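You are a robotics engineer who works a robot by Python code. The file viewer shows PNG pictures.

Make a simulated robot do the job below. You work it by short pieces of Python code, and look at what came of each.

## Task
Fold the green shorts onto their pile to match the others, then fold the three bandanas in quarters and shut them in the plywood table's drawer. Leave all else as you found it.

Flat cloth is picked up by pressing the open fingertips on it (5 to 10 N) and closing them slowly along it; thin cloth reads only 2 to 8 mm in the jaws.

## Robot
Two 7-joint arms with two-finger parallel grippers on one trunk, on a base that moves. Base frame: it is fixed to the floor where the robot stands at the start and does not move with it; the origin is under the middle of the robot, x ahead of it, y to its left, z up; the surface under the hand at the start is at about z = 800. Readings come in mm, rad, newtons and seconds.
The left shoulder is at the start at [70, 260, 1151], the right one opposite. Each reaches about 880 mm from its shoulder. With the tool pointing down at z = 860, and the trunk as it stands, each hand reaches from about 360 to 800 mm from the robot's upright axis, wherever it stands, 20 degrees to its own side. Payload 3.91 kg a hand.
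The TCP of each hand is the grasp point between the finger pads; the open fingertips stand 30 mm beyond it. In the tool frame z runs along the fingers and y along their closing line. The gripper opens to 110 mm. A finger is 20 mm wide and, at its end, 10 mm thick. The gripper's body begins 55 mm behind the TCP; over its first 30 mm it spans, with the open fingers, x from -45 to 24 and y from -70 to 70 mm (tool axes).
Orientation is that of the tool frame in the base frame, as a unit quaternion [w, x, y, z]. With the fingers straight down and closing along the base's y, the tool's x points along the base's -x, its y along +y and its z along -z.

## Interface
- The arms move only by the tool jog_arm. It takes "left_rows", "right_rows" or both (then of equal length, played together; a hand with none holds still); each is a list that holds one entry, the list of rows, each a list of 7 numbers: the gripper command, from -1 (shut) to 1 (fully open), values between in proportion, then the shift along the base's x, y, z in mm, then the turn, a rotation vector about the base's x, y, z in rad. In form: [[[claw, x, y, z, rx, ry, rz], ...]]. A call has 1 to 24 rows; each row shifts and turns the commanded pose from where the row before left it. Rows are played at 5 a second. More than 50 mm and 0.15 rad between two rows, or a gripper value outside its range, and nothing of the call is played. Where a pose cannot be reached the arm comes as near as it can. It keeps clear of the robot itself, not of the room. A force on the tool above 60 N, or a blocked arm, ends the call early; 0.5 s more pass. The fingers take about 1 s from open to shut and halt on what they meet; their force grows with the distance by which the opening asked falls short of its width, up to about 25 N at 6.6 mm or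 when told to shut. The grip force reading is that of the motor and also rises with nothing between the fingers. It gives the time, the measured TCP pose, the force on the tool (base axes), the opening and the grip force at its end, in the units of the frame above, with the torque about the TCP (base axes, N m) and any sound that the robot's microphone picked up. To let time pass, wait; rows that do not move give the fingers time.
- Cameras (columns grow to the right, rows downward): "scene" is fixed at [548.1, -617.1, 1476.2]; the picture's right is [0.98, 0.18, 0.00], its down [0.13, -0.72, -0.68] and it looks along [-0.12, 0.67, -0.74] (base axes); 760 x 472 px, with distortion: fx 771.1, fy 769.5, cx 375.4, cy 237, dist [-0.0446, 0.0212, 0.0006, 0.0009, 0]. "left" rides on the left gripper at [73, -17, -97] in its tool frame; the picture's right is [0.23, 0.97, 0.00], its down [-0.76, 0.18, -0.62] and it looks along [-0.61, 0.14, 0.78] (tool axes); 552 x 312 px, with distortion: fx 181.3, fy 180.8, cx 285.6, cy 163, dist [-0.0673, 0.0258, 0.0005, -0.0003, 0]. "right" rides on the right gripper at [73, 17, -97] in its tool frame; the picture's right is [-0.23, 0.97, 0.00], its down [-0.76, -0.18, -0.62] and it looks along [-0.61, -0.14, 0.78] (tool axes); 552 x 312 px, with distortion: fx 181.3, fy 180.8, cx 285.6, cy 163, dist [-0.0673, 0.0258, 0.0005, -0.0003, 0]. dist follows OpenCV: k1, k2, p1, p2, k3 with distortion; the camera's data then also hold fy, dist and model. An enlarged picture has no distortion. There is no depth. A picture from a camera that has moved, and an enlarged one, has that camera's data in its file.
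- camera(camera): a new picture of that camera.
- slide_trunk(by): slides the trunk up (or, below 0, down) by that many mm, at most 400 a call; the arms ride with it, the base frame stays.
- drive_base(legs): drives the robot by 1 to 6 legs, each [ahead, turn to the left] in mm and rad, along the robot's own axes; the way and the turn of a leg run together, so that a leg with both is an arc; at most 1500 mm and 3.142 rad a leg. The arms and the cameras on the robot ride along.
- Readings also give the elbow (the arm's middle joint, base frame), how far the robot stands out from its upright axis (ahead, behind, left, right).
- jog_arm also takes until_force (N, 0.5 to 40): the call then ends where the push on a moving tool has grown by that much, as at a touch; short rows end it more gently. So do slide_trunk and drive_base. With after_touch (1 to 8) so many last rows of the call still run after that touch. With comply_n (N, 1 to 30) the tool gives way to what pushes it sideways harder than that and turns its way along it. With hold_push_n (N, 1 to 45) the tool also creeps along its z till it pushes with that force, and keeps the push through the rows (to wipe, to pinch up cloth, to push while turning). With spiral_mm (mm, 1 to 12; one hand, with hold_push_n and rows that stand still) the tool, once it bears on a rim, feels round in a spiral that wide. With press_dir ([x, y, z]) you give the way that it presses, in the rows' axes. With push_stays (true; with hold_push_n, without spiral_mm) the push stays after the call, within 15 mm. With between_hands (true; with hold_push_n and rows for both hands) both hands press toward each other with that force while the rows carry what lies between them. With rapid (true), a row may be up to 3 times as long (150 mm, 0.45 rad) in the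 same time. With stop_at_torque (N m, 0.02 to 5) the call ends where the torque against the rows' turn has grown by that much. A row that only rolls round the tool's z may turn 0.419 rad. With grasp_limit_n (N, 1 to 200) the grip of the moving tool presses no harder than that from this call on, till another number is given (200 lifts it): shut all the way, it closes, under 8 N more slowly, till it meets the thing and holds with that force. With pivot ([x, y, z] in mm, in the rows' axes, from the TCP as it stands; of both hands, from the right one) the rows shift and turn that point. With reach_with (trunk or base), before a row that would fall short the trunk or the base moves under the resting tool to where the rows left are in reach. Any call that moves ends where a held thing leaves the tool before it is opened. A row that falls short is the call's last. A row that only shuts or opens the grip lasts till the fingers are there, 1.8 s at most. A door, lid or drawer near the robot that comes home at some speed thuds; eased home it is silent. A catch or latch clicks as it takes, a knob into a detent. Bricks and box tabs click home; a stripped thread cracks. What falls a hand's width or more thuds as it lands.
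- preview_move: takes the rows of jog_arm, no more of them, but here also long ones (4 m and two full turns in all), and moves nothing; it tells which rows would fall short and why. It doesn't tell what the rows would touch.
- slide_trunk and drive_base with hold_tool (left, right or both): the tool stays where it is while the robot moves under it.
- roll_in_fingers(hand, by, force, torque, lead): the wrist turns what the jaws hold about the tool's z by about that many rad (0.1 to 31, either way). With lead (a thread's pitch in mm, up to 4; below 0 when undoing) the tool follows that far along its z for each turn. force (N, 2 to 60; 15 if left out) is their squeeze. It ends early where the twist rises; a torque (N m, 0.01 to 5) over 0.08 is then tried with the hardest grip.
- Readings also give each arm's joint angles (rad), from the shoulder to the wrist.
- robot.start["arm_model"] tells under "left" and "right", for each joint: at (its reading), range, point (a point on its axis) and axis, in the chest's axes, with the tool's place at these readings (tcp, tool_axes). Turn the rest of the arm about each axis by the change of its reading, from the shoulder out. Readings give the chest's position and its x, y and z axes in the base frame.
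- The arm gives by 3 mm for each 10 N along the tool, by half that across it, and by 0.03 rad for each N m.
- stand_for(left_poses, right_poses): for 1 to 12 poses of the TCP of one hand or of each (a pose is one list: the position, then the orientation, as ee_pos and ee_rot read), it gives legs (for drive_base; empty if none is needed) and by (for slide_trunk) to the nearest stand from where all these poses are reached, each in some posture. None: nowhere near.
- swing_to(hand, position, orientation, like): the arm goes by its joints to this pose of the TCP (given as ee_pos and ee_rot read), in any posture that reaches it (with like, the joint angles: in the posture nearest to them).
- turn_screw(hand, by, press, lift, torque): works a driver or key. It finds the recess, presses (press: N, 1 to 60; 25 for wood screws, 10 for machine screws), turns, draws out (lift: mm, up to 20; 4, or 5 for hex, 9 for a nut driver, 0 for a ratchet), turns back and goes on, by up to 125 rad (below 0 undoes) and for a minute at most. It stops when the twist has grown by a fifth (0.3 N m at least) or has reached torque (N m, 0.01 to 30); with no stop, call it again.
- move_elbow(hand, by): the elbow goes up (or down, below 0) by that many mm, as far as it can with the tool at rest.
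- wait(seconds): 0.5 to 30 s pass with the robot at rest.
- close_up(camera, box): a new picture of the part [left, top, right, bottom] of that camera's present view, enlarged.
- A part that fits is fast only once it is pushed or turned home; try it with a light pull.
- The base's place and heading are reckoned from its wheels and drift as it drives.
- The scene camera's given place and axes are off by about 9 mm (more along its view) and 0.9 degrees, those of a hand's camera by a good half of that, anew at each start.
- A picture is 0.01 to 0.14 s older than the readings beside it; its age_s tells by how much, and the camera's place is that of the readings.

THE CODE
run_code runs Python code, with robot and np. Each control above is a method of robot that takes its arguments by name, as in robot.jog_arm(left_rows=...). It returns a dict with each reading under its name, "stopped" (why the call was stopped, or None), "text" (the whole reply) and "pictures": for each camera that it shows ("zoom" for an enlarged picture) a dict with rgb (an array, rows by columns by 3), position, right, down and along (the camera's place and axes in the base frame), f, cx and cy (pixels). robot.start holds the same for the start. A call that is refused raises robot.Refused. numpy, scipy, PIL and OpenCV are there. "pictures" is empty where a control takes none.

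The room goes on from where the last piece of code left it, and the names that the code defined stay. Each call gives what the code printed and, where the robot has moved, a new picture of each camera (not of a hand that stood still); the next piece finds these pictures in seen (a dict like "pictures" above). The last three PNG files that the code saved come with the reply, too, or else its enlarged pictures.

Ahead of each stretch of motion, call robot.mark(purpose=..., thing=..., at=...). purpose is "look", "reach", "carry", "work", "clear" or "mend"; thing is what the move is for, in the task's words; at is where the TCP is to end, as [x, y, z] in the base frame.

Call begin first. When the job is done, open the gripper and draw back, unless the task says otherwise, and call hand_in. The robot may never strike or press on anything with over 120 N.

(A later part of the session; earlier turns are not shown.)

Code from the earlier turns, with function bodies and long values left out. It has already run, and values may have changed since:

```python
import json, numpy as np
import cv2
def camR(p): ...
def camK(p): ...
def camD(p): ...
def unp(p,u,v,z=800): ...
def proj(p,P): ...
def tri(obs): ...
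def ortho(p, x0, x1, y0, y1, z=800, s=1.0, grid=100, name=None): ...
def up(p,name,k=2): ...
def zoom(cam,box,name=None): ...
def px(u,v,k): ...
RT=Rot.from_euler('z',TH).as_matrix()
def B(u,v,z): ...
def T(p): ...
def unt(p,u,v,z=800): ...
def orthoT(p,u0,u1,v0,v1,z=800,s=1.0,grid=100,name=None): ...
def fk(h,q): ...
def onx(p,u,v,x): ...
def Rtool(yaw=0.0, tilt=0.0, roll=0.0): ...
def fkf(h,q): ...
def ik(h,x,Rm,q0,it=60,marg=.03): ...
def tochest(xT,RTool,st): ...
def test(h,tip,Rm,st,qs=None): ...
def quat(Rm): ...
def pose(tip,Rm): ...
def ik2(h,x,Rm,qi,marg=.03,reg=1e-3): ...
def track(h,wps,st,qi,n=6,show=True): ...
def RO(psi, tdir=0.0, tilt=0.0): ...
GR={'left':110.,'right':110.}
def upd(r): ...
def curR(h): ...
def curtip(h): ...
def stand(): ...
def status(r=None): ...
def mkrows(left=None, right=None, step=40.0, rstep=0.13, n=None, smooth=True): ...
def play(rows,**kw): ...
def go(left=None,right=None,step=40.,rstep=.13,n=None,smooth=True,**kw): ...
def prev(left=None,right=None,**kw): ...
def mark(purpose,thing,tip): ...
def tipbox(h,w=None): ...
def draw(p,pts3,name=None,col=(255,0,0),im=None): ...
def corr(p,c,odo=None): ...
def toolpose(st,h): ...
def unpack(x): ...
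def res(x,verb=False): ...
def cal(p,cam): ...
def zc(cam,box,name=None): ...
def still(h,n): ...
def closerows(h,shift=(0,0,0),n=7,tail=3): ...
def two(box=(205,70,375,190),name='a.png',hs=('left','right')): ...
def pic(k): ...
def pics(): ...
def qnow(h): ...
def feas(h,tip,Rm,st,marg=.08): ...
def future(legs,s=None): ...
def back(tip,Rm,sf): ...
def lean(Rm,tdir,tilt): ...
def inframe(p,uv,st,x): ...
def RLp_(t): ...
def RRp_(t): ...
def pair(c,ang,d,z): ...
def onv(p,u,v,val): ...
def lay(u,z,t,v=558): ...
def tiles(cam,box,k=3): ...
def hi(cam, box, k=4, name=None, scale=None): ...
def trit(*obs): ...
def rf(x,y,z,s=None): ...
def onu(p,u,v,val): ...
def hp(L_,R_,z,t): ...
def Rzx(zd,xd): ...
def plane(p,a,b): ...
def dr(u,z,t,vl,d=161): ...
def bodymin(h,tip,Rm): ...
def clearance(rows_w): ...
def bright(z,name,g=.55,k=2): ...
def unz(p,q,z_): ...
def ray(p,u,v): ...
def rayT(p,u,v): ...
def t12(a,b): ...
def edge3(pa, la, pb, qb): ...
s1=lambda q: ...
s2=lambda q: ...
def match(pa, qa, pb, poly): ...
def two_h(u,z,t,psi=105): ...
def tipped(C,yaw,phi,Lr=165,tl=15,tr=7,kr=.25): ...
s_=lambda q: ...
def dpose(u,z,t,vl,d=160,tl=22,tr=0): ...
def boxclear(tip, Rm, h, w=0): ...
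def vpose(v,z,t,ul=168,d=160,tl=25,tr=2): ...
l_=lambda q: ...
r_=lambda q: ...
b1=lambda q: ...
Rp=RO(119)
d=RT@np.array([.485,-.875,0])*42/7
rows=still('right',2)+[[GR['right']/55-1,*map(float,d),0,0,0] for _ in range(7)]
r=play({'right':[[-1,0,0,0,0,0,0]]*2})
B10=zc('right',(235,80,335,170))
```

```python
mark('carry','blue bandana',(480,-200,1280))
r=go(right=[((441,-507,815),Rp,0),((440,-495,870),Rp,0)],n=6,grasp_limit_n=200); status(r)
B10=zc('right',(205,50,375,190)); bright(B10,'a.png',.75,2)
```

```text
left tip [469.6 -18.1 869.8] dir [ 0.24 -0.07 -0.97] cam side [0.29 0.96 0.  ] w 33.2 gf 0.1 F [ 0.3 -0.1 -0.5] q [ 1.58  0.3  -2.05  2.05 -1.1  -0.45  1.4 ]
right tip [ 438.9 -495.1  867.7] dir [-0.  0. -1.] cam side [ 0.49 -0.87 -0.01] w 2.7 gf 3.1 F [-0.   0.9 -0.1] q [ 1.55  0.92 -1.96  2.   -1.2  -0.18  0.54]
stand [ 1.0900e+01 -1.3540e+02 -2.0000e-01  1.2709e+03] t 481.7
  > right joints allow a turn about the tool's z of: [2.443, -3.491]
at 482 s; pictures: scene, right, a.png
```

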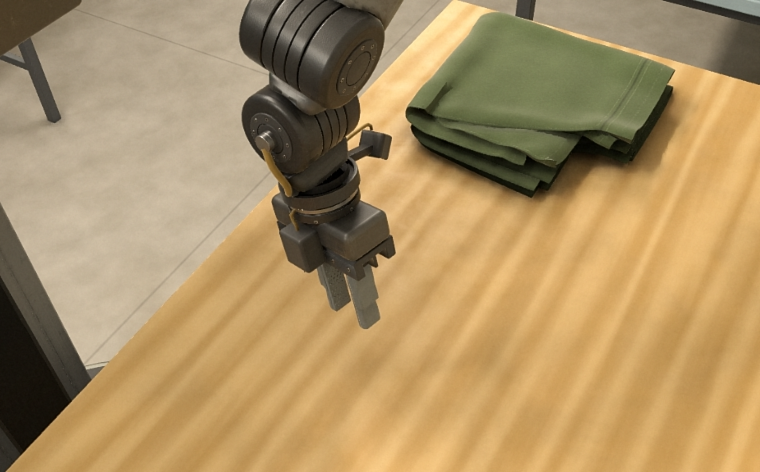

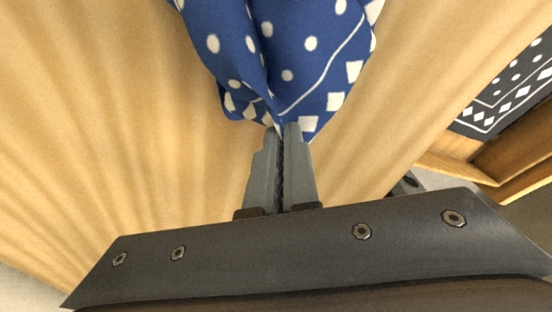

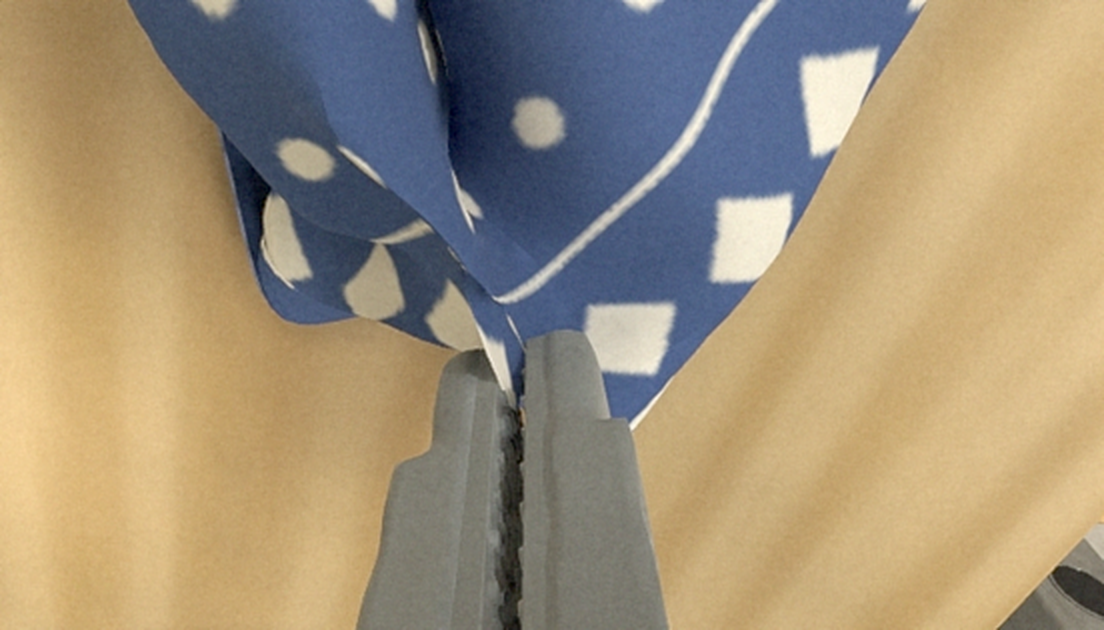

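```python
wr=[((445,-440,1040),RO(108),0),((445,-300,1220),RO(88),0),((438,-178,1280),RO(73),0)]
wl=[((490,20,940),RO(313,253,20),36),((500,35,1020),RO(13,253,50),44),((503,35,1085),RO(73,253,85),50)]
prev(left=wl,right=wr)
st=stand()
track('left',[(w[0],w[1]) for w in wl],st,qnow('left')); track('right',[(w[0],w[1]) for w in wr],st,qnow('right'));
```

```text
28 rows: left hand would fall short: row 12, 13, 14 (row 12: joint 5, 7 at its end (1 is at the shoulder); short by 3.0 mm and 0.052 rad; another posture of the arm reaches the last pose; with reach_with the robot looks for a place from which the rows are in reach)
left [490  20 940] err 0 worst 0 [ 1.61  0.62 -1.83  1.87 -1.05  0.16  2.01] elbow [396. 455.   5.]
left [ 500   35 1020] err 0 worst 0 [ 1.46  0.85 -1.56  1.71 -0.98  0.63  2.83] elbow [342. 524. -28.]
left [ 503   35 1085] err 53 worst 53 [ 1.43  0.59 -1.76  0.98 -1.44  1.58  2.97] elbow [398. 445. -51.]
right [ 445 -440 1040] err 0 worst 0 [ 1.92  0.82 -1.83  2.19 -1.44  0.2   1.03] elbow [ 335. -516.   90.]
right [ 445 -300 1220] err 0 worst 0 [ 2.31  0.43 -1.74  1.99 -1.44  0.67  1.58] elbow [ 338. -391.  235.]
right [ 438 -178 1280] err 0 worst 0 [ 2.41  0.11 -1.71  1.68 -1.44  0.83  1.86] elbow [ 326. -271.  280.]
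at 482 s; pictures: scene
```

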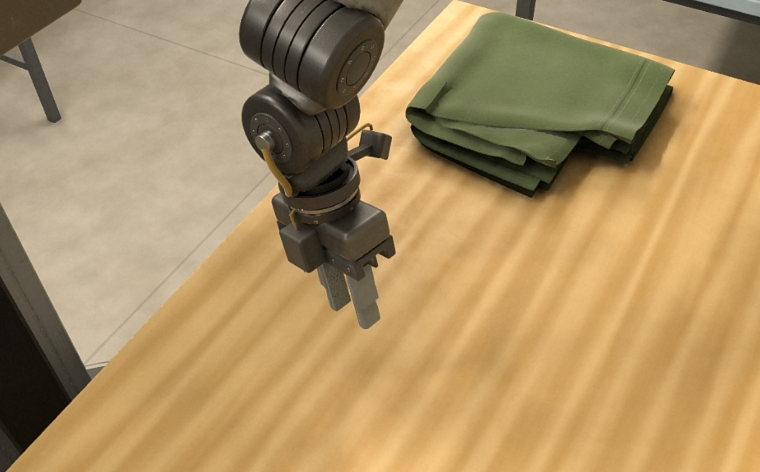

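```python
wl=[((490,20,940),RO(193,253,20),36),((500,35,1020),RO(133,253,50),44),((503,35,1085),RO(73,253,85),50)]
prev(left=wl,right=wr)
track('left',[(w[0],w[1]) for w in wl]+[((455,-125,1085),RO(73,253,85)),((470,-60,1200),RO(73,253,45)),((484,-25,1280),RO(73,73,3))],st,qnow('left'));
```

```text
27 rows: every row is in reach
left [490  20 940] err 0 worst 0 [ 1.73  0.58 -2.03  1.88 -0.89  0.2  -0.04] elbow [399. 446.  38.]
left [ 500   35 1020] err 0 worst 0 [ 1.74  0.82 -2.05  1.75 -0.57  0.72 -1.21] elbow [346. 518.  34.]
left [ 503   35 1085] err 0 worst 0 [ 1.46  0.91 -1.92  1.6   0.03  1.15 -1.97] elbow [321. 542. -38.]
left [ 455 -125 1085] err 0 worst 0 [ 1.42  0.7  -1.88  1.84  0.06  0.69 -1.94] elbow [374. 481. -57.]
left [ 470  -60 1200] err 0 worst 0 [ 2.12  0.67 -1.95  1.93 -0.55  0.73 -1.74] elbow [343. 473. 156.]
left [ 484  -25 1280] err 0 worst 0 [ 2.63  0.11 -2.22  1.7  -1.04  0.96 -1.96] elbow [272. 279. 321.]
at 482 s; pictures: scene
```

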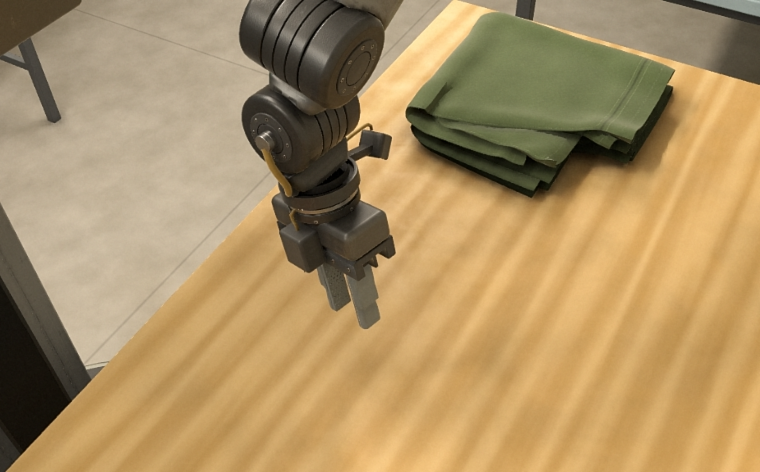

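```python
mark('carry','blue bandana',(438,-178,1280))
r=go(left=wl,right=wr,n=24,rstep=.15); status(r)
r=upd(robot.wait(seconds=1.5))
P=pics(); bright(P['left'],'a.png',.7,2)
S1=hi('scene',(100,0,480,472),2,'b.png')
```

```text
left tip [ 503.    35.4 1084.7] dir [-0.29 -0.95 -0.09] cam side [-0.03 -0.08  1.  ] w 51.0 gf 0.0 F [ 0.5  1.2 -1.1] q [ 1.45  0.92 -1.9   1.59  0.01  1.16 -1.98]
right tip [ 438.8 -177.8 1279.3] dir [ 0.  0. -1.] cam side [-0.3  -0.95  0.  ] w 2.7 gf 2.7 F [-0.2  0.9 -0.4] q [ 2.54  0.09 -1.91  1.72 -1.17  0.92  1.96]
stand [ 1.0900e+01 -1.3540e+02 -2.0000e-01  1.2712e+03] t 487.6
  > left joints allow a turn about the tool's z of: [1.571, -5.76]
  > right joints allow a turn about the tool's z of: [1.047, -5.236]
at 491 s; pictures: scene, right, left, a.png, b.png
```

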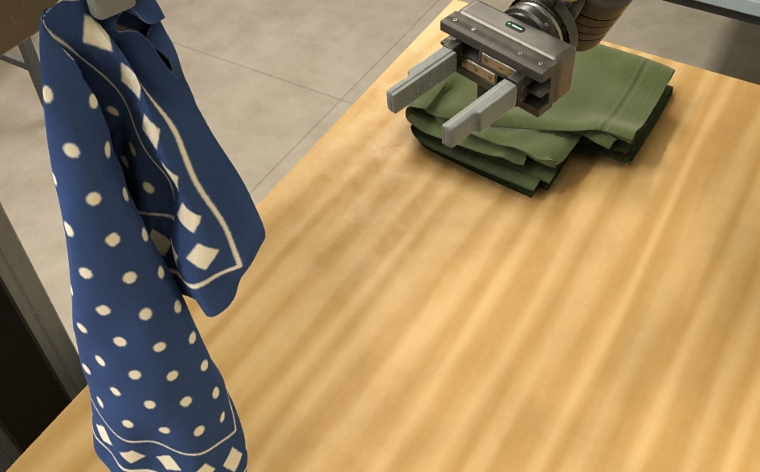

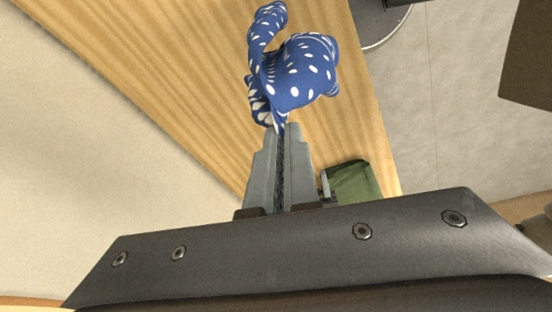

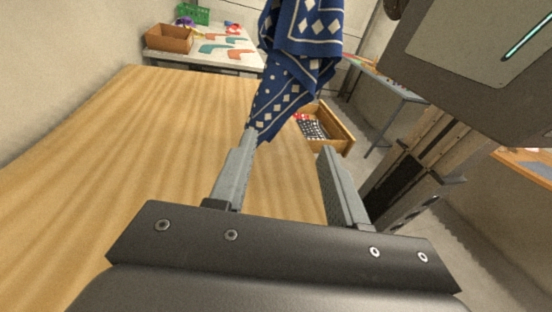

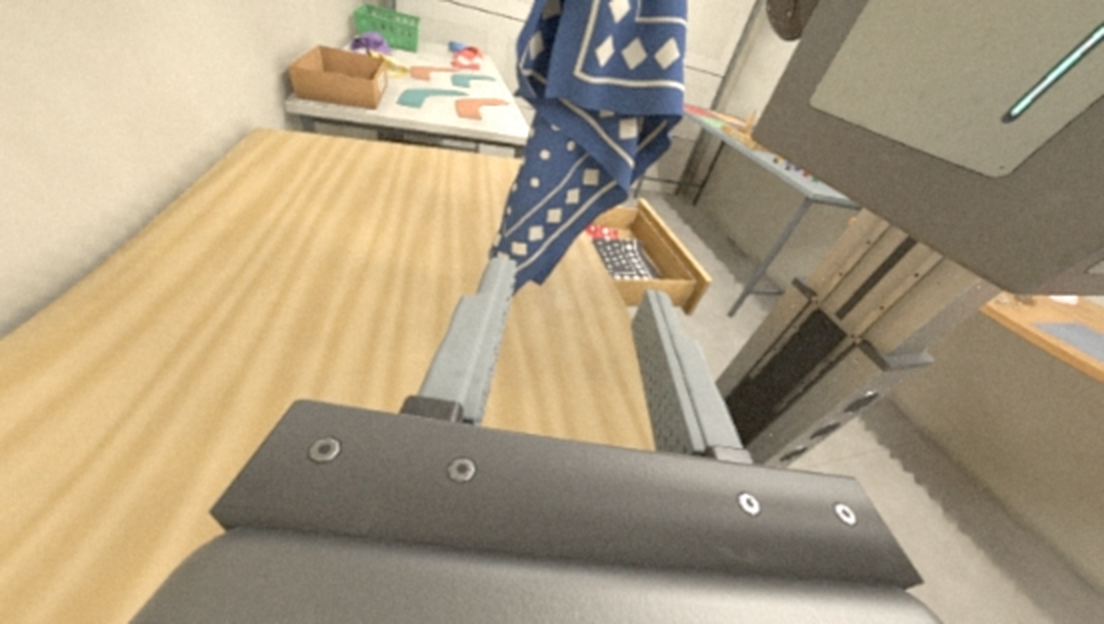

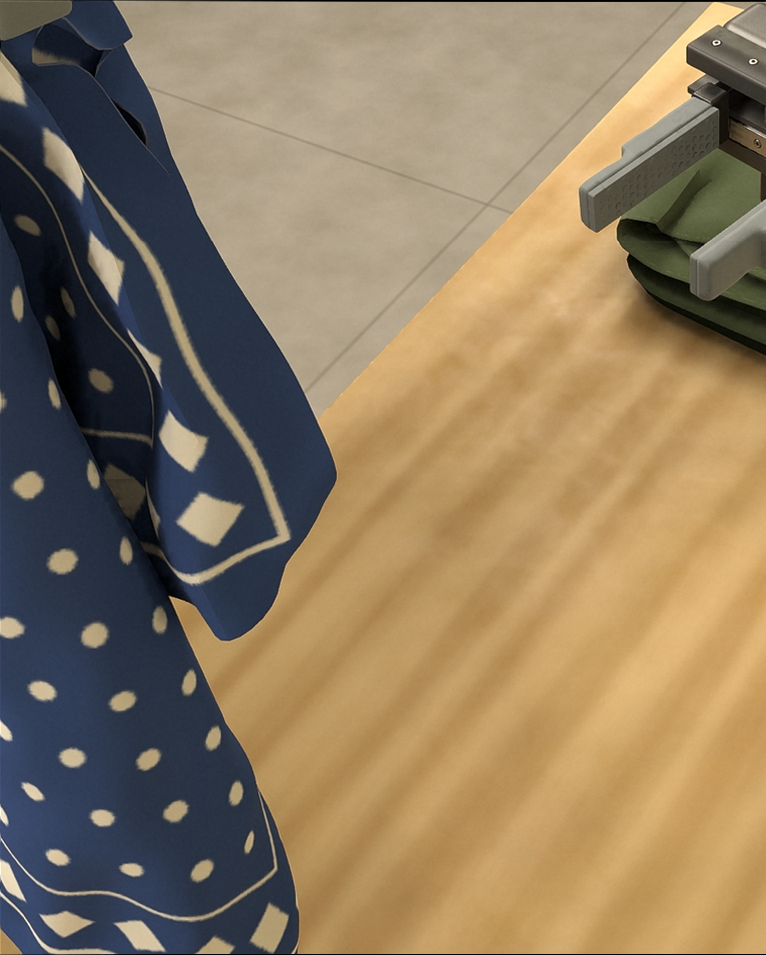

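```python
S1=hi('scene',(20,0,300,472),2.5,'b.png'); bright(S1,'b.png',.7,1)
L1=hi('left',(230,0,370,150),6,'a.png'); bright(L1,'a.png',.7,1)
R1=hi('right',(220,0,360,150),6,'c.png'); bright(R1,'c.png',.7,1)
```

```text
at 491 s; pictures: b.png, a.png, c.png
```

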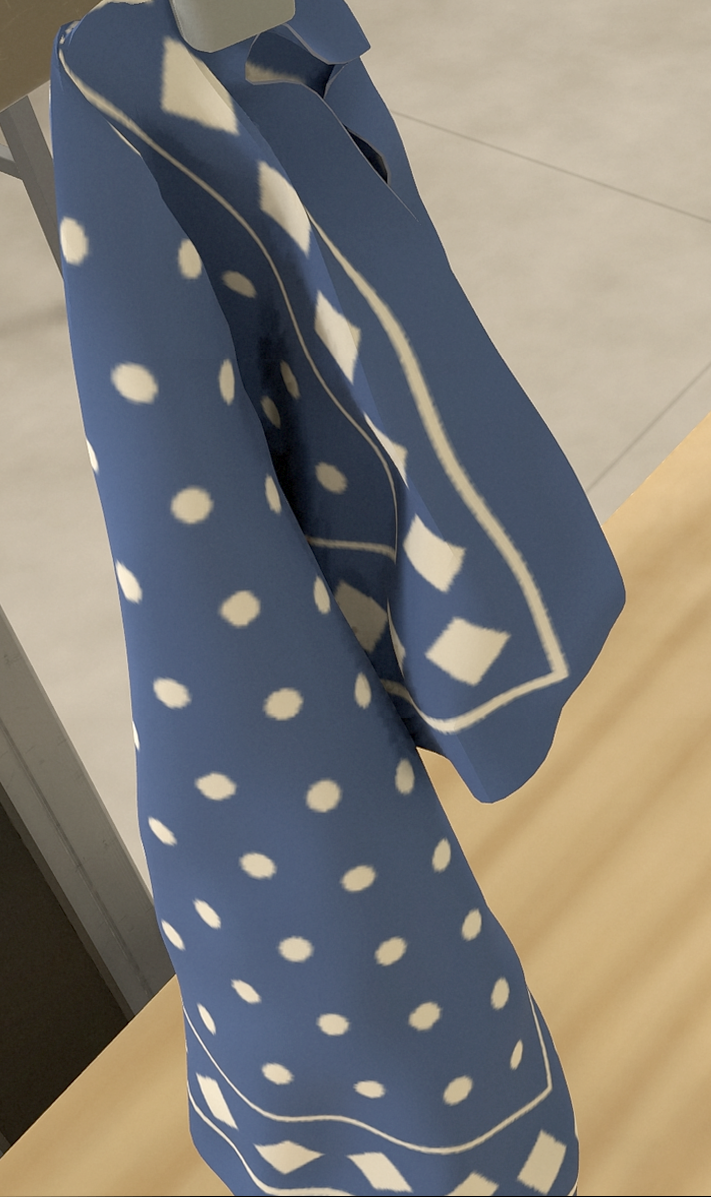

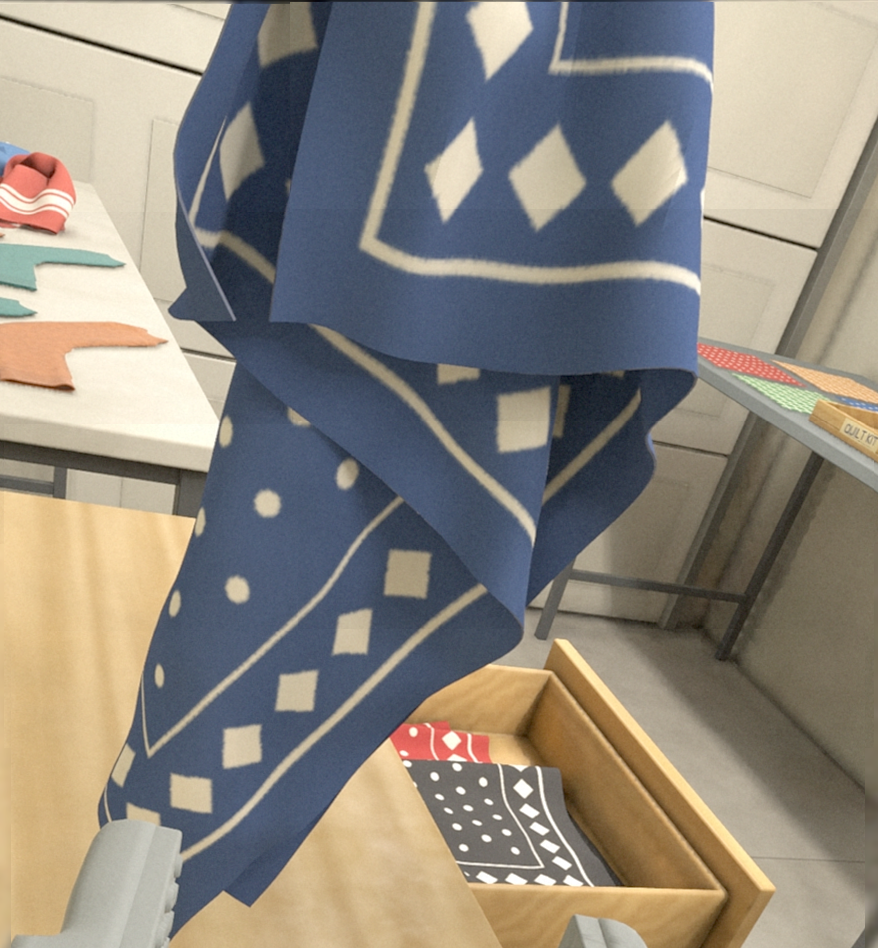

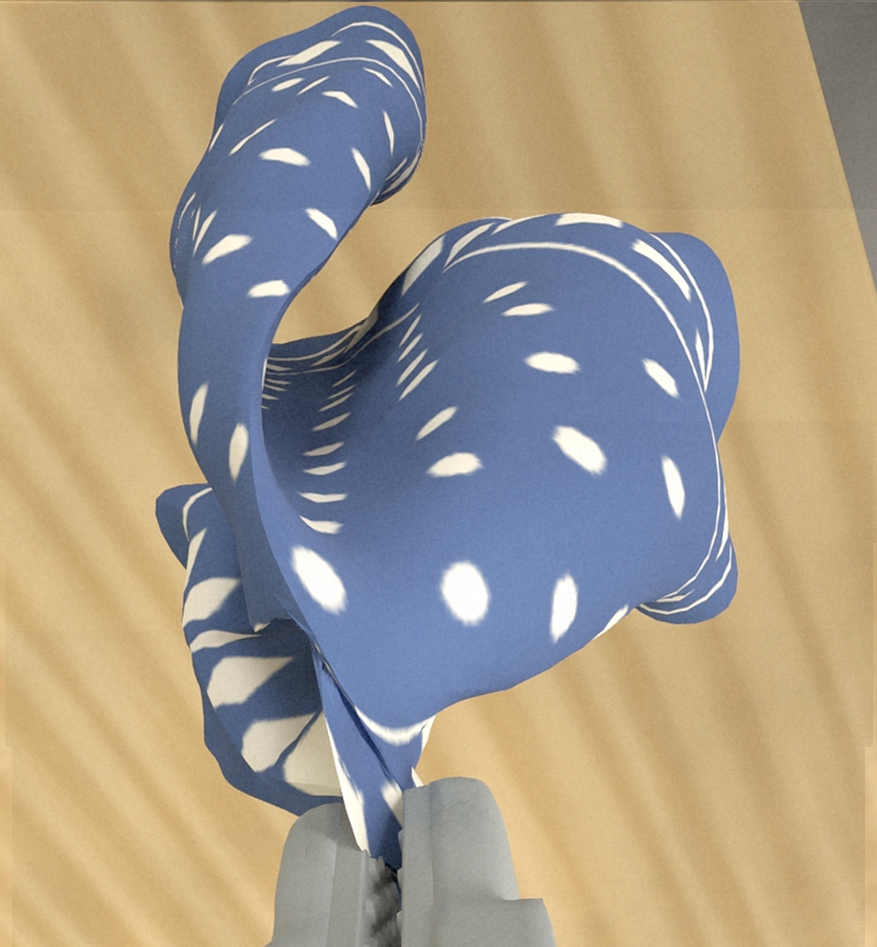

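```python
print('K4 tip',trit((S1,627,597),(L1,235,318)))
print('K4 curl',trit((S1,490,802),(L1,170,313)))
print('K4 line corner',trit((S1,567,675),(L1,190,228)))
print('K4 diamond',trit((S1,467,651),(L1,243,155)),trit((S1,435,553),(L1,243,155)),trit((S1,435,553),(L1,288,30)))
# K1 flap: planar PnP from the known print
obj=np.array([[0,0,0],[21,21,0],[40,40,0],[67,40,0],[94,40,0],[40,67,0],[59,59,0]],float)
img=np.array([[270,320],[365,243],[453,170],[547,177],[650,175],[497,30],[553,70]],float)
K=np.array([[L1['f'],0,L1['cx']],[0,L1['f'],L1['cy']],[0,0,1]])
n,rv,tv,e=cv2.solvePnPGeneric(obj,img,K,None,flags=cv2.SOLVEPNP_IPPE)
for a,b,c in zip(rv,tv,e):
    Pw=(obj@cv2.Rodrigues(a)[0].T+b.T)@camR(L1)+L1['position']
    print(c,np.array([T(p) for p in Pw]).round())
print('cam',T(L1['position']))
for q in img: print([unt(L1,*q,z).round() for z in (1090,1110,1130)])
```

```text
K4 tip (array([ 492.4, -144.6, 1115.3]), array([2.6, 2.6]))
K4 curl (array([ 495.5, -206.7, 1101.6]), array([1.9, 1.9]))
K4 line corner (array([ 499.4, -178.6, 1124.5]), array([3.7, 3.7]))
K4 diamond (array([ 485.1, -193.7, 1139.5]), array([3.1, 3.1])) (array([ 478.5, -184. , 1147.4]), array([8., 8.])) (array([ 478.8, -189.7, 1164.6]), array([2.4, 2.4]))
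[4.23749706] [[ 471. -187. 1109.]
 [ 454. -178. 1132.]
 [ 438. -170. 1152.]
 [ 423. -148. 1157.]
 [ 409. -126. 1162.]
 [ 431. -180. 1176.]
 [ 423. -162. 1173.]]
[7.03843805] [[ 476. -169. 1111.]
 [ 456. -167. 1133.]
 [ 439. -165. 1153.]
 [ 412. -171. 1156.]
 [ 386. -178. 1159.]
 [ 439. -155. 1178.]
 [ 421. -162. 1173.]]
cam [ 555.48758478  139.39113056 1172.35059969]
[array([ 445., -290., 1090.]), array([ 472., -185., 1110.]), array([ 499.,  -81., 1130.])]
[array([ 346., -508., 1090.]), array([ 397., -351., 1110.]), array([ 448., -194., 1130.])]
[array([   98., -1060.,  1090.]), array([ 209., -769., 1110.]), array([ 320., -477., 1130.])]
[array([ -107., -1300.,  1090.]), array([  54., -951., 1110.]), array([ 215., -601., 1130.])]
[array([ -624., -2015.,  1090.]), array([ -338., -1492.,  1110.]), array([ -51., -969., 1130.])]
[array([2690., 5615., 1090.]), array([2172., 4285., 1110.]), array([1653., 2955., 1130.])]
[array([10024., 21619.,  1090.]), array([ 7725., 16402.,  1110.]), array([ 5425., 11186.,  1130.])]
at 491 s; pictures: none, as the robot has not moved
```

```python
mark('reach','blue bandana corners',(466,-184,1130))
Rg=RO(50,230,84)
wl=[((530,-95,1135),Rg,80)]
prev(left=wl); track('left',[(wl[0][0],Rg),((466,-184,1130),Rg)],stand(),qnow('left'))
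r=go(left=wl); status(r)
L2=hi('left',(190,20,400,200),4,'a.png'); bright(L2,'a.png',.7,1.3)
S2=hi('scene',(100,60,480,360),2.5,'b.png'); bright(S2,'b.png',.7,1)
```

```text
4 rows: every row is in reach
left [ 530  -95 1135] err 0 worst 0 [ 1.53  0.44 -1.85  1.21 -0.05  1.47 -1.91] elbow [425. 394. -22.]
left [ 466 -184 1130] err 0 worst 0 [ 1.51  0.37 -1.82  1.46 -0.05  1.16 -1.88] elbow [432. 371. -30.]
left tip [ 530.6  -95.5 1135.1] dir [-0.64 -0.76 -0.1 ] cam side [-0.07 -0.08  0.99] w 79.6 gf 0.1 F [ 1.   1.7 -0.4] q [ 1.53  0.44 -1.86  1.2  -0.05  1.48 -1.91]
right tip [ 438.8 -177.5 1279.3] dir [ 0.  0. -1.] cam side [-0.3  -0.95  0.  ] w 2.7 gf 3.3 F [-0.1  1.  -0.5] q [ 2.54  0.09 -1.91  1.72 -1.17  0.92  1.96]
stand [ 1.0900e+01 -1.3540e+02 -2.0000e-01  1.2712e+03] t 493.0
  > left joints allow a turn about the tool's z of: [2.269, -4.887]
at 494 s; pictures: scene, left, a.png, b.png
```

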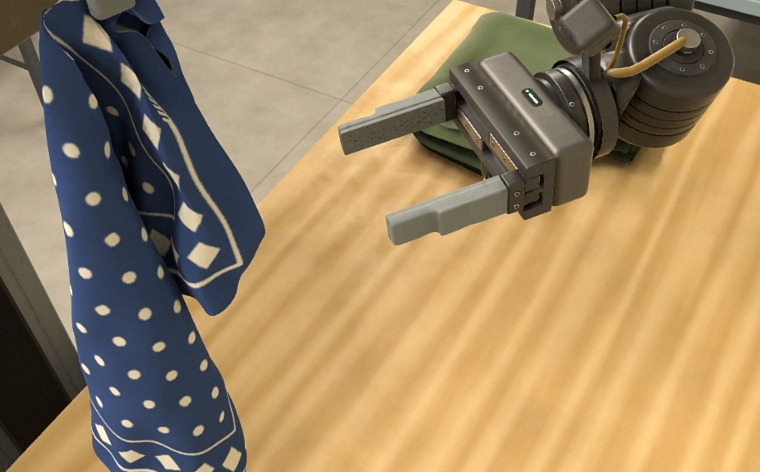

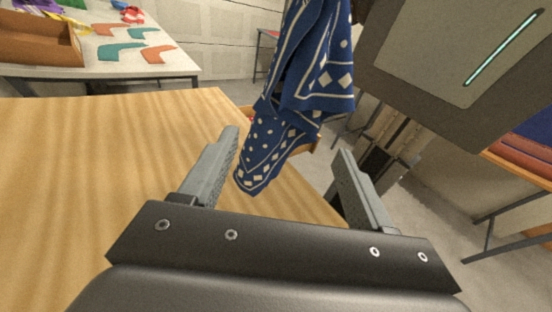

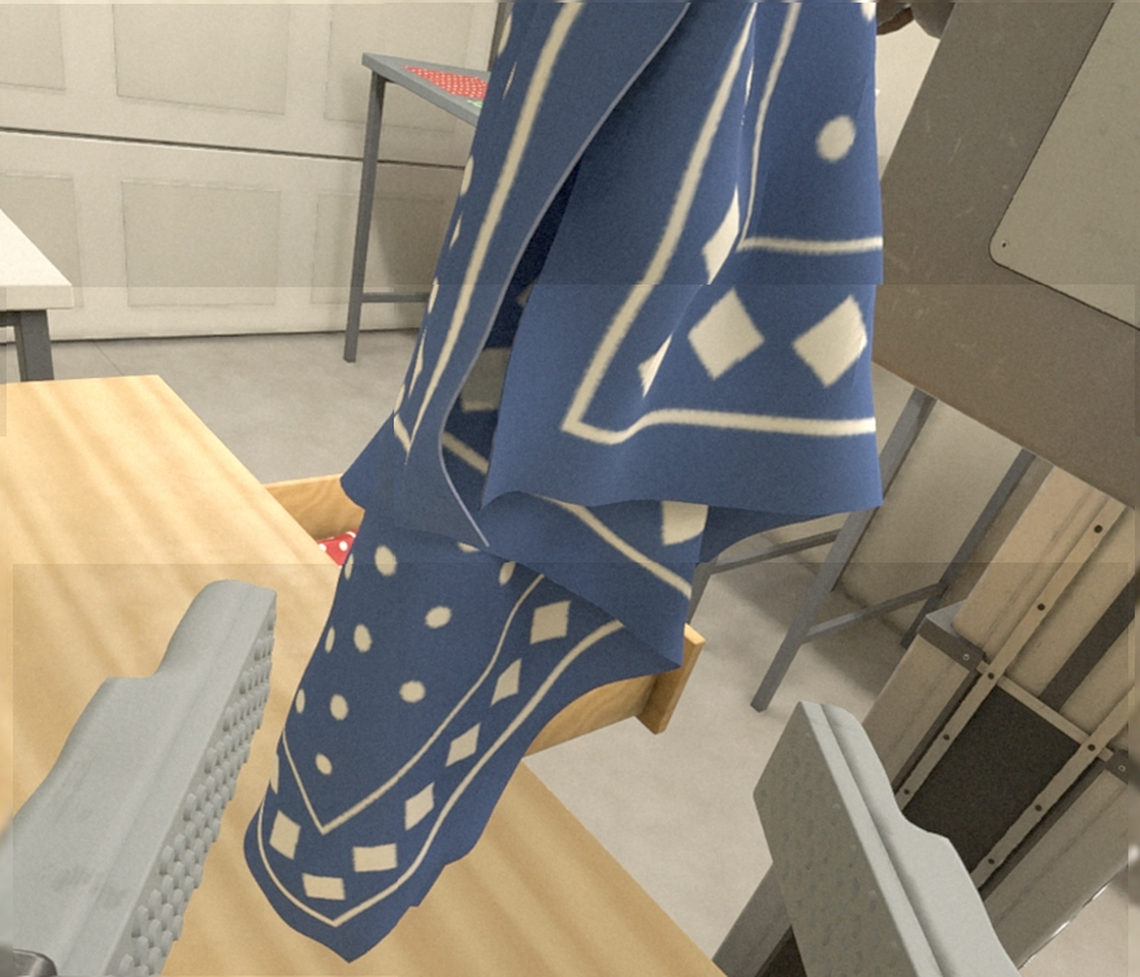

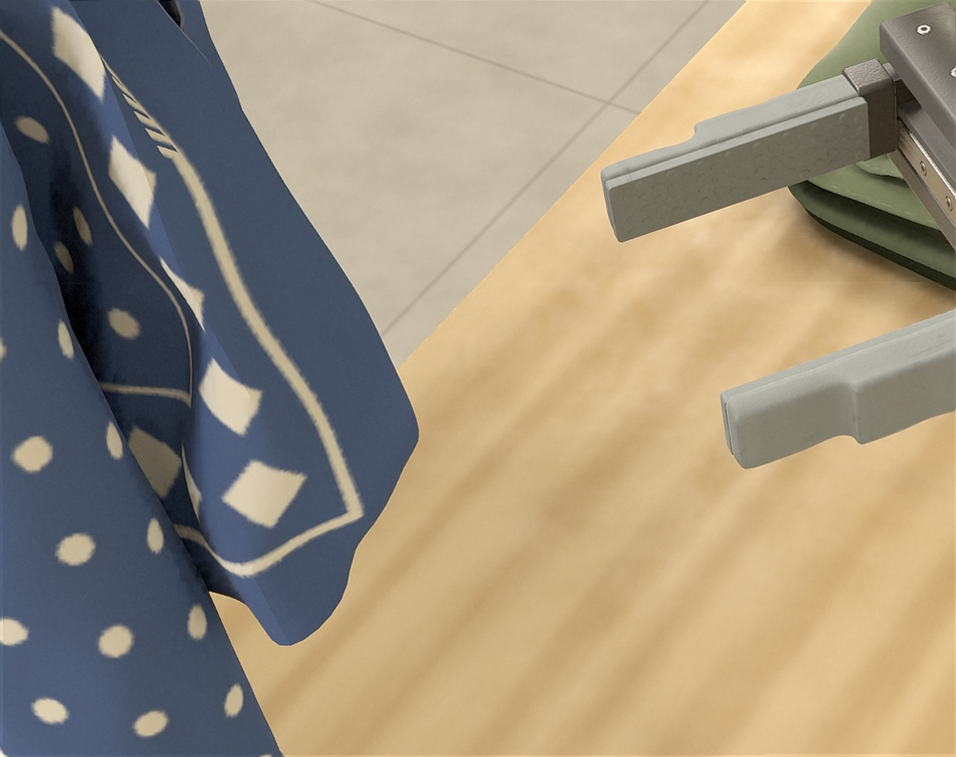

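```python
k=1.3
for nm,a,b in [('K1 tip',(270,320),(482,508)),('K1 lc',(365,243),(565,428)),('K1 d1',(453,170),(653,368)),('K1 d2',(547,177),(727,335)),('K1 d3',(650,175),(833,342)),('K1 in',(553,70),(743,244)),('K4 tip',(235,318),(487,545)),('K4 curl',(170,313),(342,483))]:
    print(nm,trit((L1,*a),(L2,b[0]/k,b[1]/k)))
print('K4 tip',trit((S2,418,437),(L2,487/k,545/k)),trit((S2,418,437),(L2,442/k,440/k)))
print('K4 lc',trit((S2,361,514),(L2,406/k,460/k)))
print('K4 curl',trit((S2,287,645),(L2,342/k,483/k)))
print('finger check',curtip('left'),trit((S2,610,207),(L2,785/k,745/k)),trit((S2,728,425),(L2,270/k,615/k)))
```

```text
K1 tip (array([ 473. , -178.8, 1111.7]), array([0.6, 0.6]))
K1 lc (array([ 453. , -177.2, 1132. ]), array([0.1, 0.1]))
K1 d1 (array([ 438.5, -168.3, 1150.4]), array([0.9, 0.9]))
K1 d2 (array([ 412.5, -170.8, 1155. ]), array([0.4, 0.4]))
K1 d3 (array([ 396. , -151.9, 1161.1]), array([0.1, 0.1]))
K1 in (array([ 417.7, -172.1, 1174.6]), array([1.1, 1.1]))
K4 tip (array([ 485.9, -160.9, 1114.4]), array([1., 1.]))
K4 curl (array([ 492.2, -212. , 1102.4]), array([1.2, 1.2]))
K4 tip (array([ 497.5, -149.6, 1123.5]), array([1.3, 1.3])) (array([ 506.7, -160.7, 1141. ]), array([3., 3.]))
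K4 lc (array([ 500.9, -178.3, 1126.9]), array([2.8, 2.8]))
K4 curl (array([ 497.2, -207. , 1105.3]), array([2.6, 2.6]))
finger check [ 530.55157365  -95.48677102 1135.10874376] (array([ 504.1,  -68. , 1140.1]), array([0.4, 0.4])) (array([ 566.5, -120.4, 1141.1]), array([4.5, 4.5]))
at 494 s; pictures: none, as the robot has not moved
```

```python
def sc(s,c,z,a=40):
    a=np.radians(a); return (s*np.cos(a)+c*np.sin(a),s*np.sin(a)-c*np.cos(a),z)
Rg=RO(40,220,84)
wl=[(sc(290,435,1137),Rg,88),(sc(209,435,1130),Rg,88)]
prev(left=wl)
r=go(left=wl,step=22); status(r)
L3=hi('left',(190,20,400,200),4,'a.png'); bright(L3,'a.png',.7,1.3)
S3=hi('scene',(100,120,400,360),3,'b.png'); bright(S3,'b.png',.7,1)
```

```text
4 rows: every row is in reach
left tip [ 439.  -198.6 1130.7] dir [-0.76 -0.64 -0.1 ] cam side [-0.08 -0.07  0.99] w 87.6 gf 0.0 F [ 1.1  1.8 -0.1] q [ 1.53  0.27 -1.86  1.4  -0.03  1.3  -1.88]
right tip [ 439.  -178.  1279.3] dir [ 0.  0. -1.] cam side [-0.3  -0.95 -0.  ] w 2.7 gf 2.9 F [ 0.1  1.  -0.6] q [ 2.54  0.09 -1.91  1.72 -1.17  0.92  1.96]
stand [ 1.0900e+01 -1.3540e+02 -2.0000e-01  1.2712e+03] t 497.0
  > left joints allow a turn about the tool's z of: [2.094, -5.76]
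at 497 s; pictures: scene, left, a.png, b.png
```

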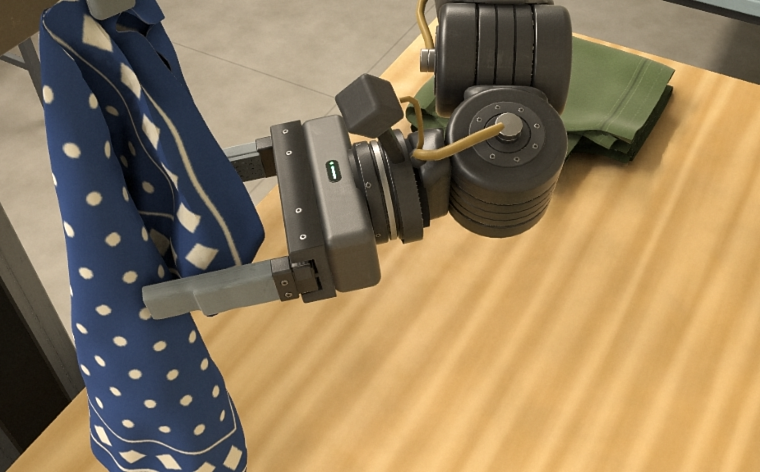

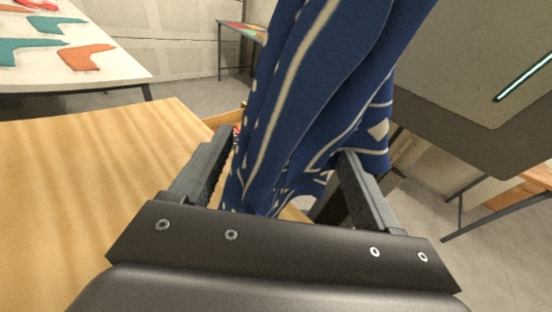

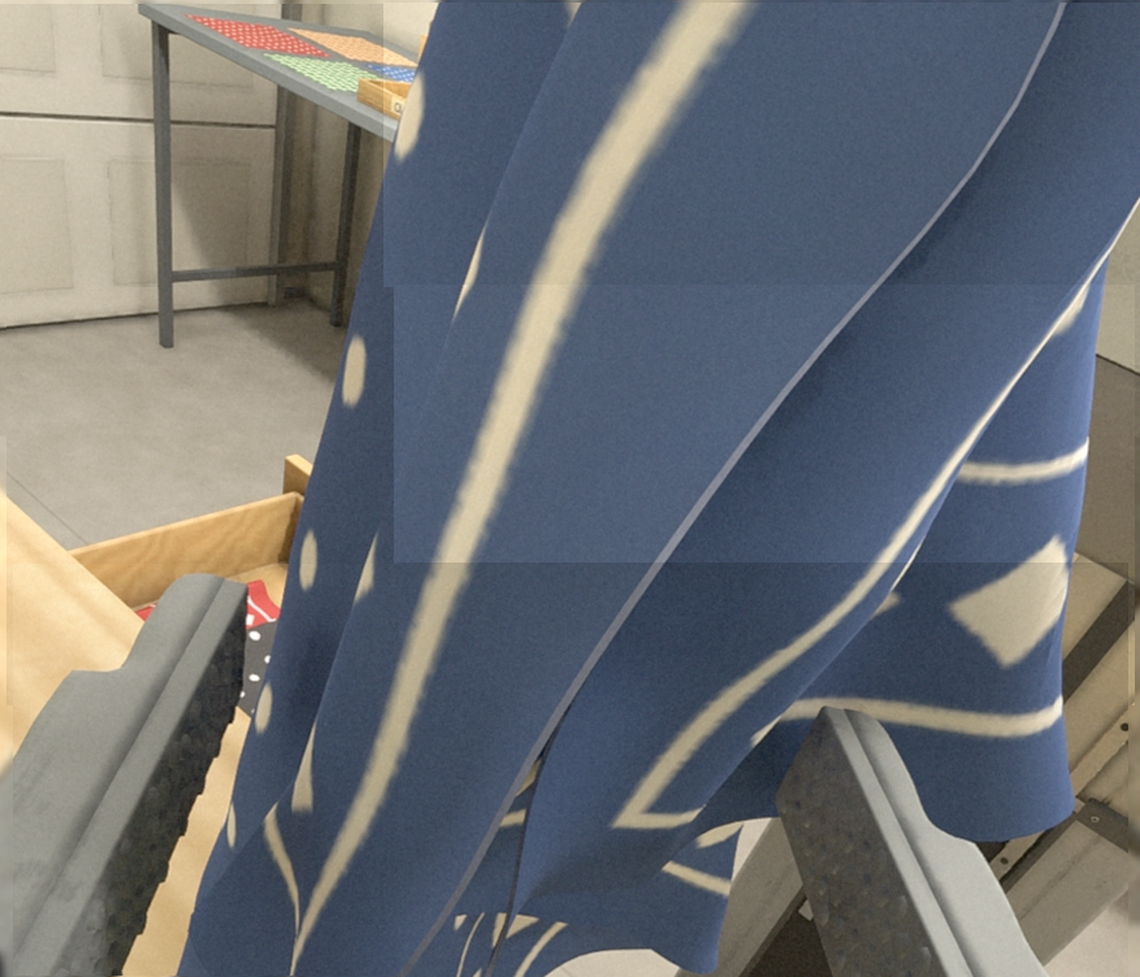

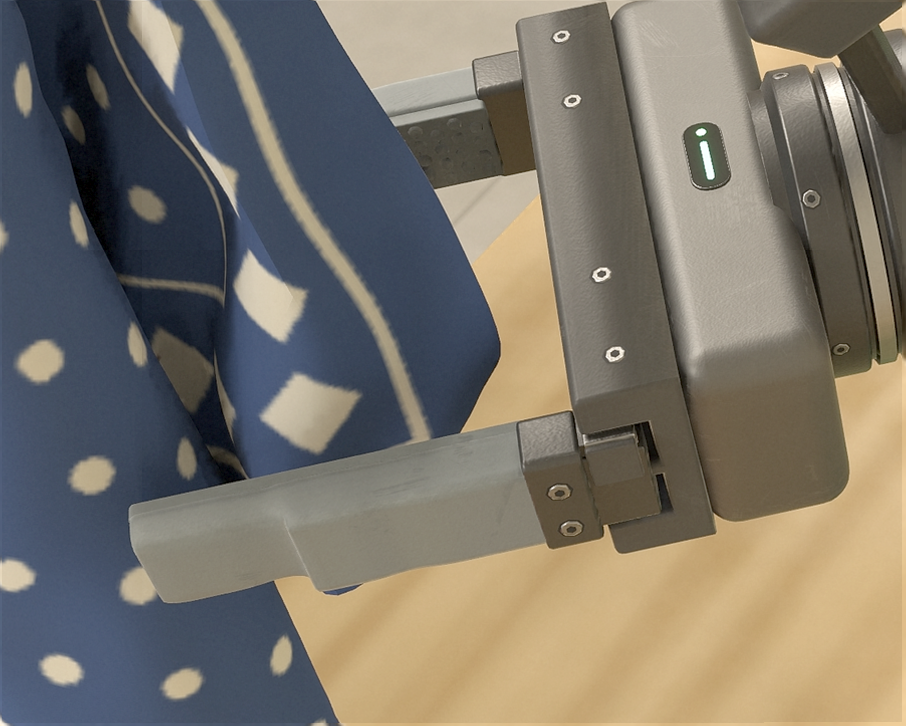

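```python
def tosc(p,a=40):
    a=np.radians(a); return np.round([p[0]*np.cos(a)+p[1]*np.sin(a),p[0]*np.sin(a)-p[1]*np.cos(a),p[2]])
for a in [(78,222),(137,343),(188,458),(282,655)]:
    for b in [(410,115),(353,370),(308,560),(263,708),(231,825)]:
        X,e=trit((S3,*a),(L3,b[0]/1.3,b[1]/1.3))
        if e.max()<9: print(a,b,X,e,tosc(X))
X,e=trit((L2,565/1.3,428/1.3),(L3,615/1.3,825/1.3)); print('K1 lc',X,e,tosc(X))
X,e=trit((L2,482/1.3,508/1.3),(L3,512/1.3,920/1.3)); print('K1 tip',X,e,tosc(X))
X,e=trit((S3,428,438),(L3,297/1.3,970/1.3)); print('K4 lc',X,e,tosc(X))
```

```text
(78, 222) (410, 115) [ 466.6 -215.9 1200.2] [2.5 2.5] [ 219.  465. 1200.]
(78, 222) (353, 370) [ 464.7 -212.8 1184.7] [7. 7.] [ 219.  462. 1185.]
(137, 343) (353, 370) [ 471.3 -216.6 1175.6] [4.7 4.7] [ 222.  469. 1176.]
(137, 343) (308, 560) [ 470.5 -213.  1161. ] [4.2 4.2] [ 224.  466. 1161.]
(188, 458) (308, 560) [ 475.4 -218.3 1150.4] [7. 7.] [ 224.  473. 1150.]
(188, 458) (263, 708) [ 476.1 -215.  1136.9] [1.7 1.7] [ 227.  471. 1137.]
(188, 458) (231, 825) [ 478.3 -211.  1127.9] [8.9 8.9] [ 231.  469. 1128.]
K1 lc [ 454.9 -173.6 1134.6] [1.8 1.8] [ 237.  425. 1135.]
K1 tip [ 464.2 -181.  1111.4] [5.3 5.3] [ 239.  437. 1111.]
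K4 lc [ 501.1 -182.4 1130. ] [4.2 4.2] [ 267.  462. 1130.]
at 497 s; pictures: none, as the robot has not moved
```

```python
wl=[(sc(211,435,1130),Rg,60),(sc(217,434,1130),Rg,34)]
r=go(left=wl,n=7); status(r)
L4=hi('left',(200,40,380,215),5,'a.png'); bright(L4,'a.png',.7,1.2)
S4=hi('scene',(100,120,400,360),3,'b.png'); bright(S4,'b.png',.7,1)
```

```text
left tip [ 445.  -193.6 1129.7] dir [-0.76 -0.64 -0.11] cam side [-0.08 -0.07  0.99] w 33.6 gf 0.1 F [ 0.9  1.8 -0.2] q [ 1.54  0.28 -1.87  1.38 -0.03  1.32 -1.89]
right tip [ 439.  -178.1 1279.2] dir [ 0.  0. -1.] cam side [-0.3  -0.95  0.  ] w 2.7 gf 2.9 F [ 0.2  0.9 -0.6] q [ 2.54  0.09 -1.91  1.72 -1.17  0.92  1.96]
stand [ 1.0900e+01 -1.3540e+02 -2.0000e-01  1.2712e+03] t 498.7
  > left joints allow a turn about the tool's z of: [2.094, -5.934]
at 501 s; pictures: scene, left, a.png, b.png
```

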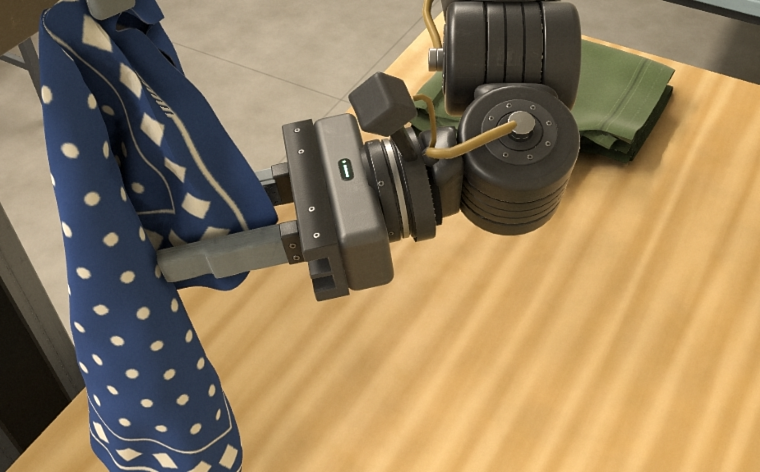

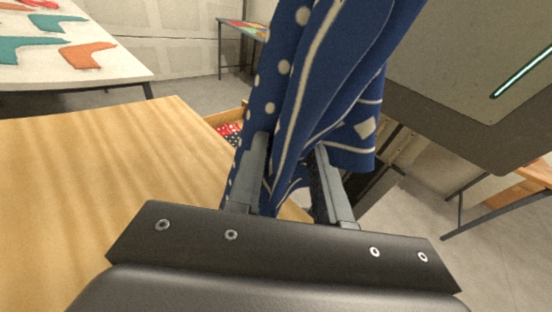

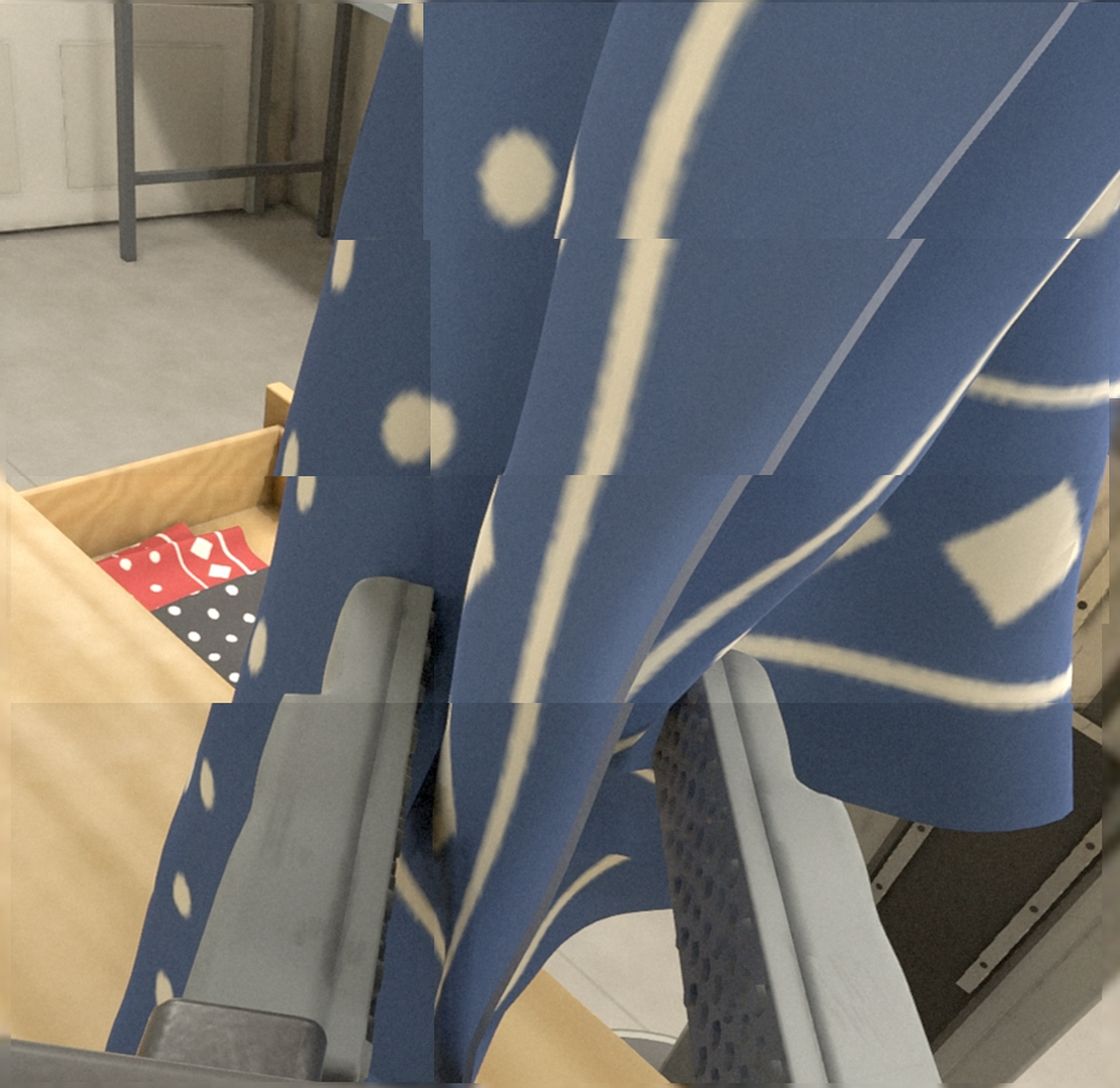

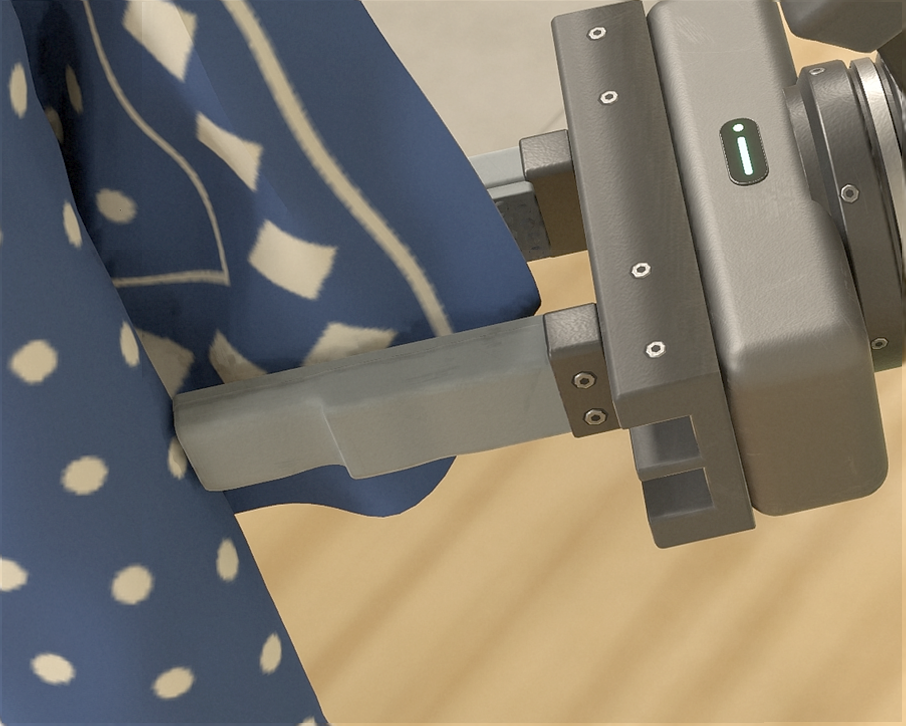

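```python
mark('reach','blue bandana corner',(484,-182,1127))
wl=[(sc(245,441,1129),RO(46,226,84),26),((483,-181,1127),RO(62,242,84),20)]
prev(left=wl)
r=go(left=wl,n=7); status(r)
L5=hi('left',(220,60,360,215),6,'a.png'); bright(L5,'a.png',.7,1)
S5=hi('scene',(100,120,400,360),3,'b.png'); bright(S5,'b.png',.7,1)
```

```text
3 rows: every row is in reach
left tip [ 482.8 -180.9 1127.5] dir [-0.47 -0.88 -0.1 ] cam side [-0.05 -0.09  0.99] w 18.7 gf 0.1 F [ 0.8  1.4 -1. ] q [ 1.49  0.48 -1.81  1.58 -0.    0.93 -1.84]
right tip [ 439.1 -178.3 1279.2] dir [ 0.  0. -1.] cam side [-0.3  -0.95 -0.  ] w 2.5 gf 3.3 F [ 0.1  0.9 -0.4] q [ 2.54  0.09 -1.91  1.72 -1.17  0.92  1.96]
stand [ 1.0900e+01 -1.3540e+02 -2.0000e-01  1.2712e+03] t 502.8
  > left joints allow a turn about the tool's z of: [1.571, -5.411]
at 504 s; pictures: scene, left, a.png, b.png
```

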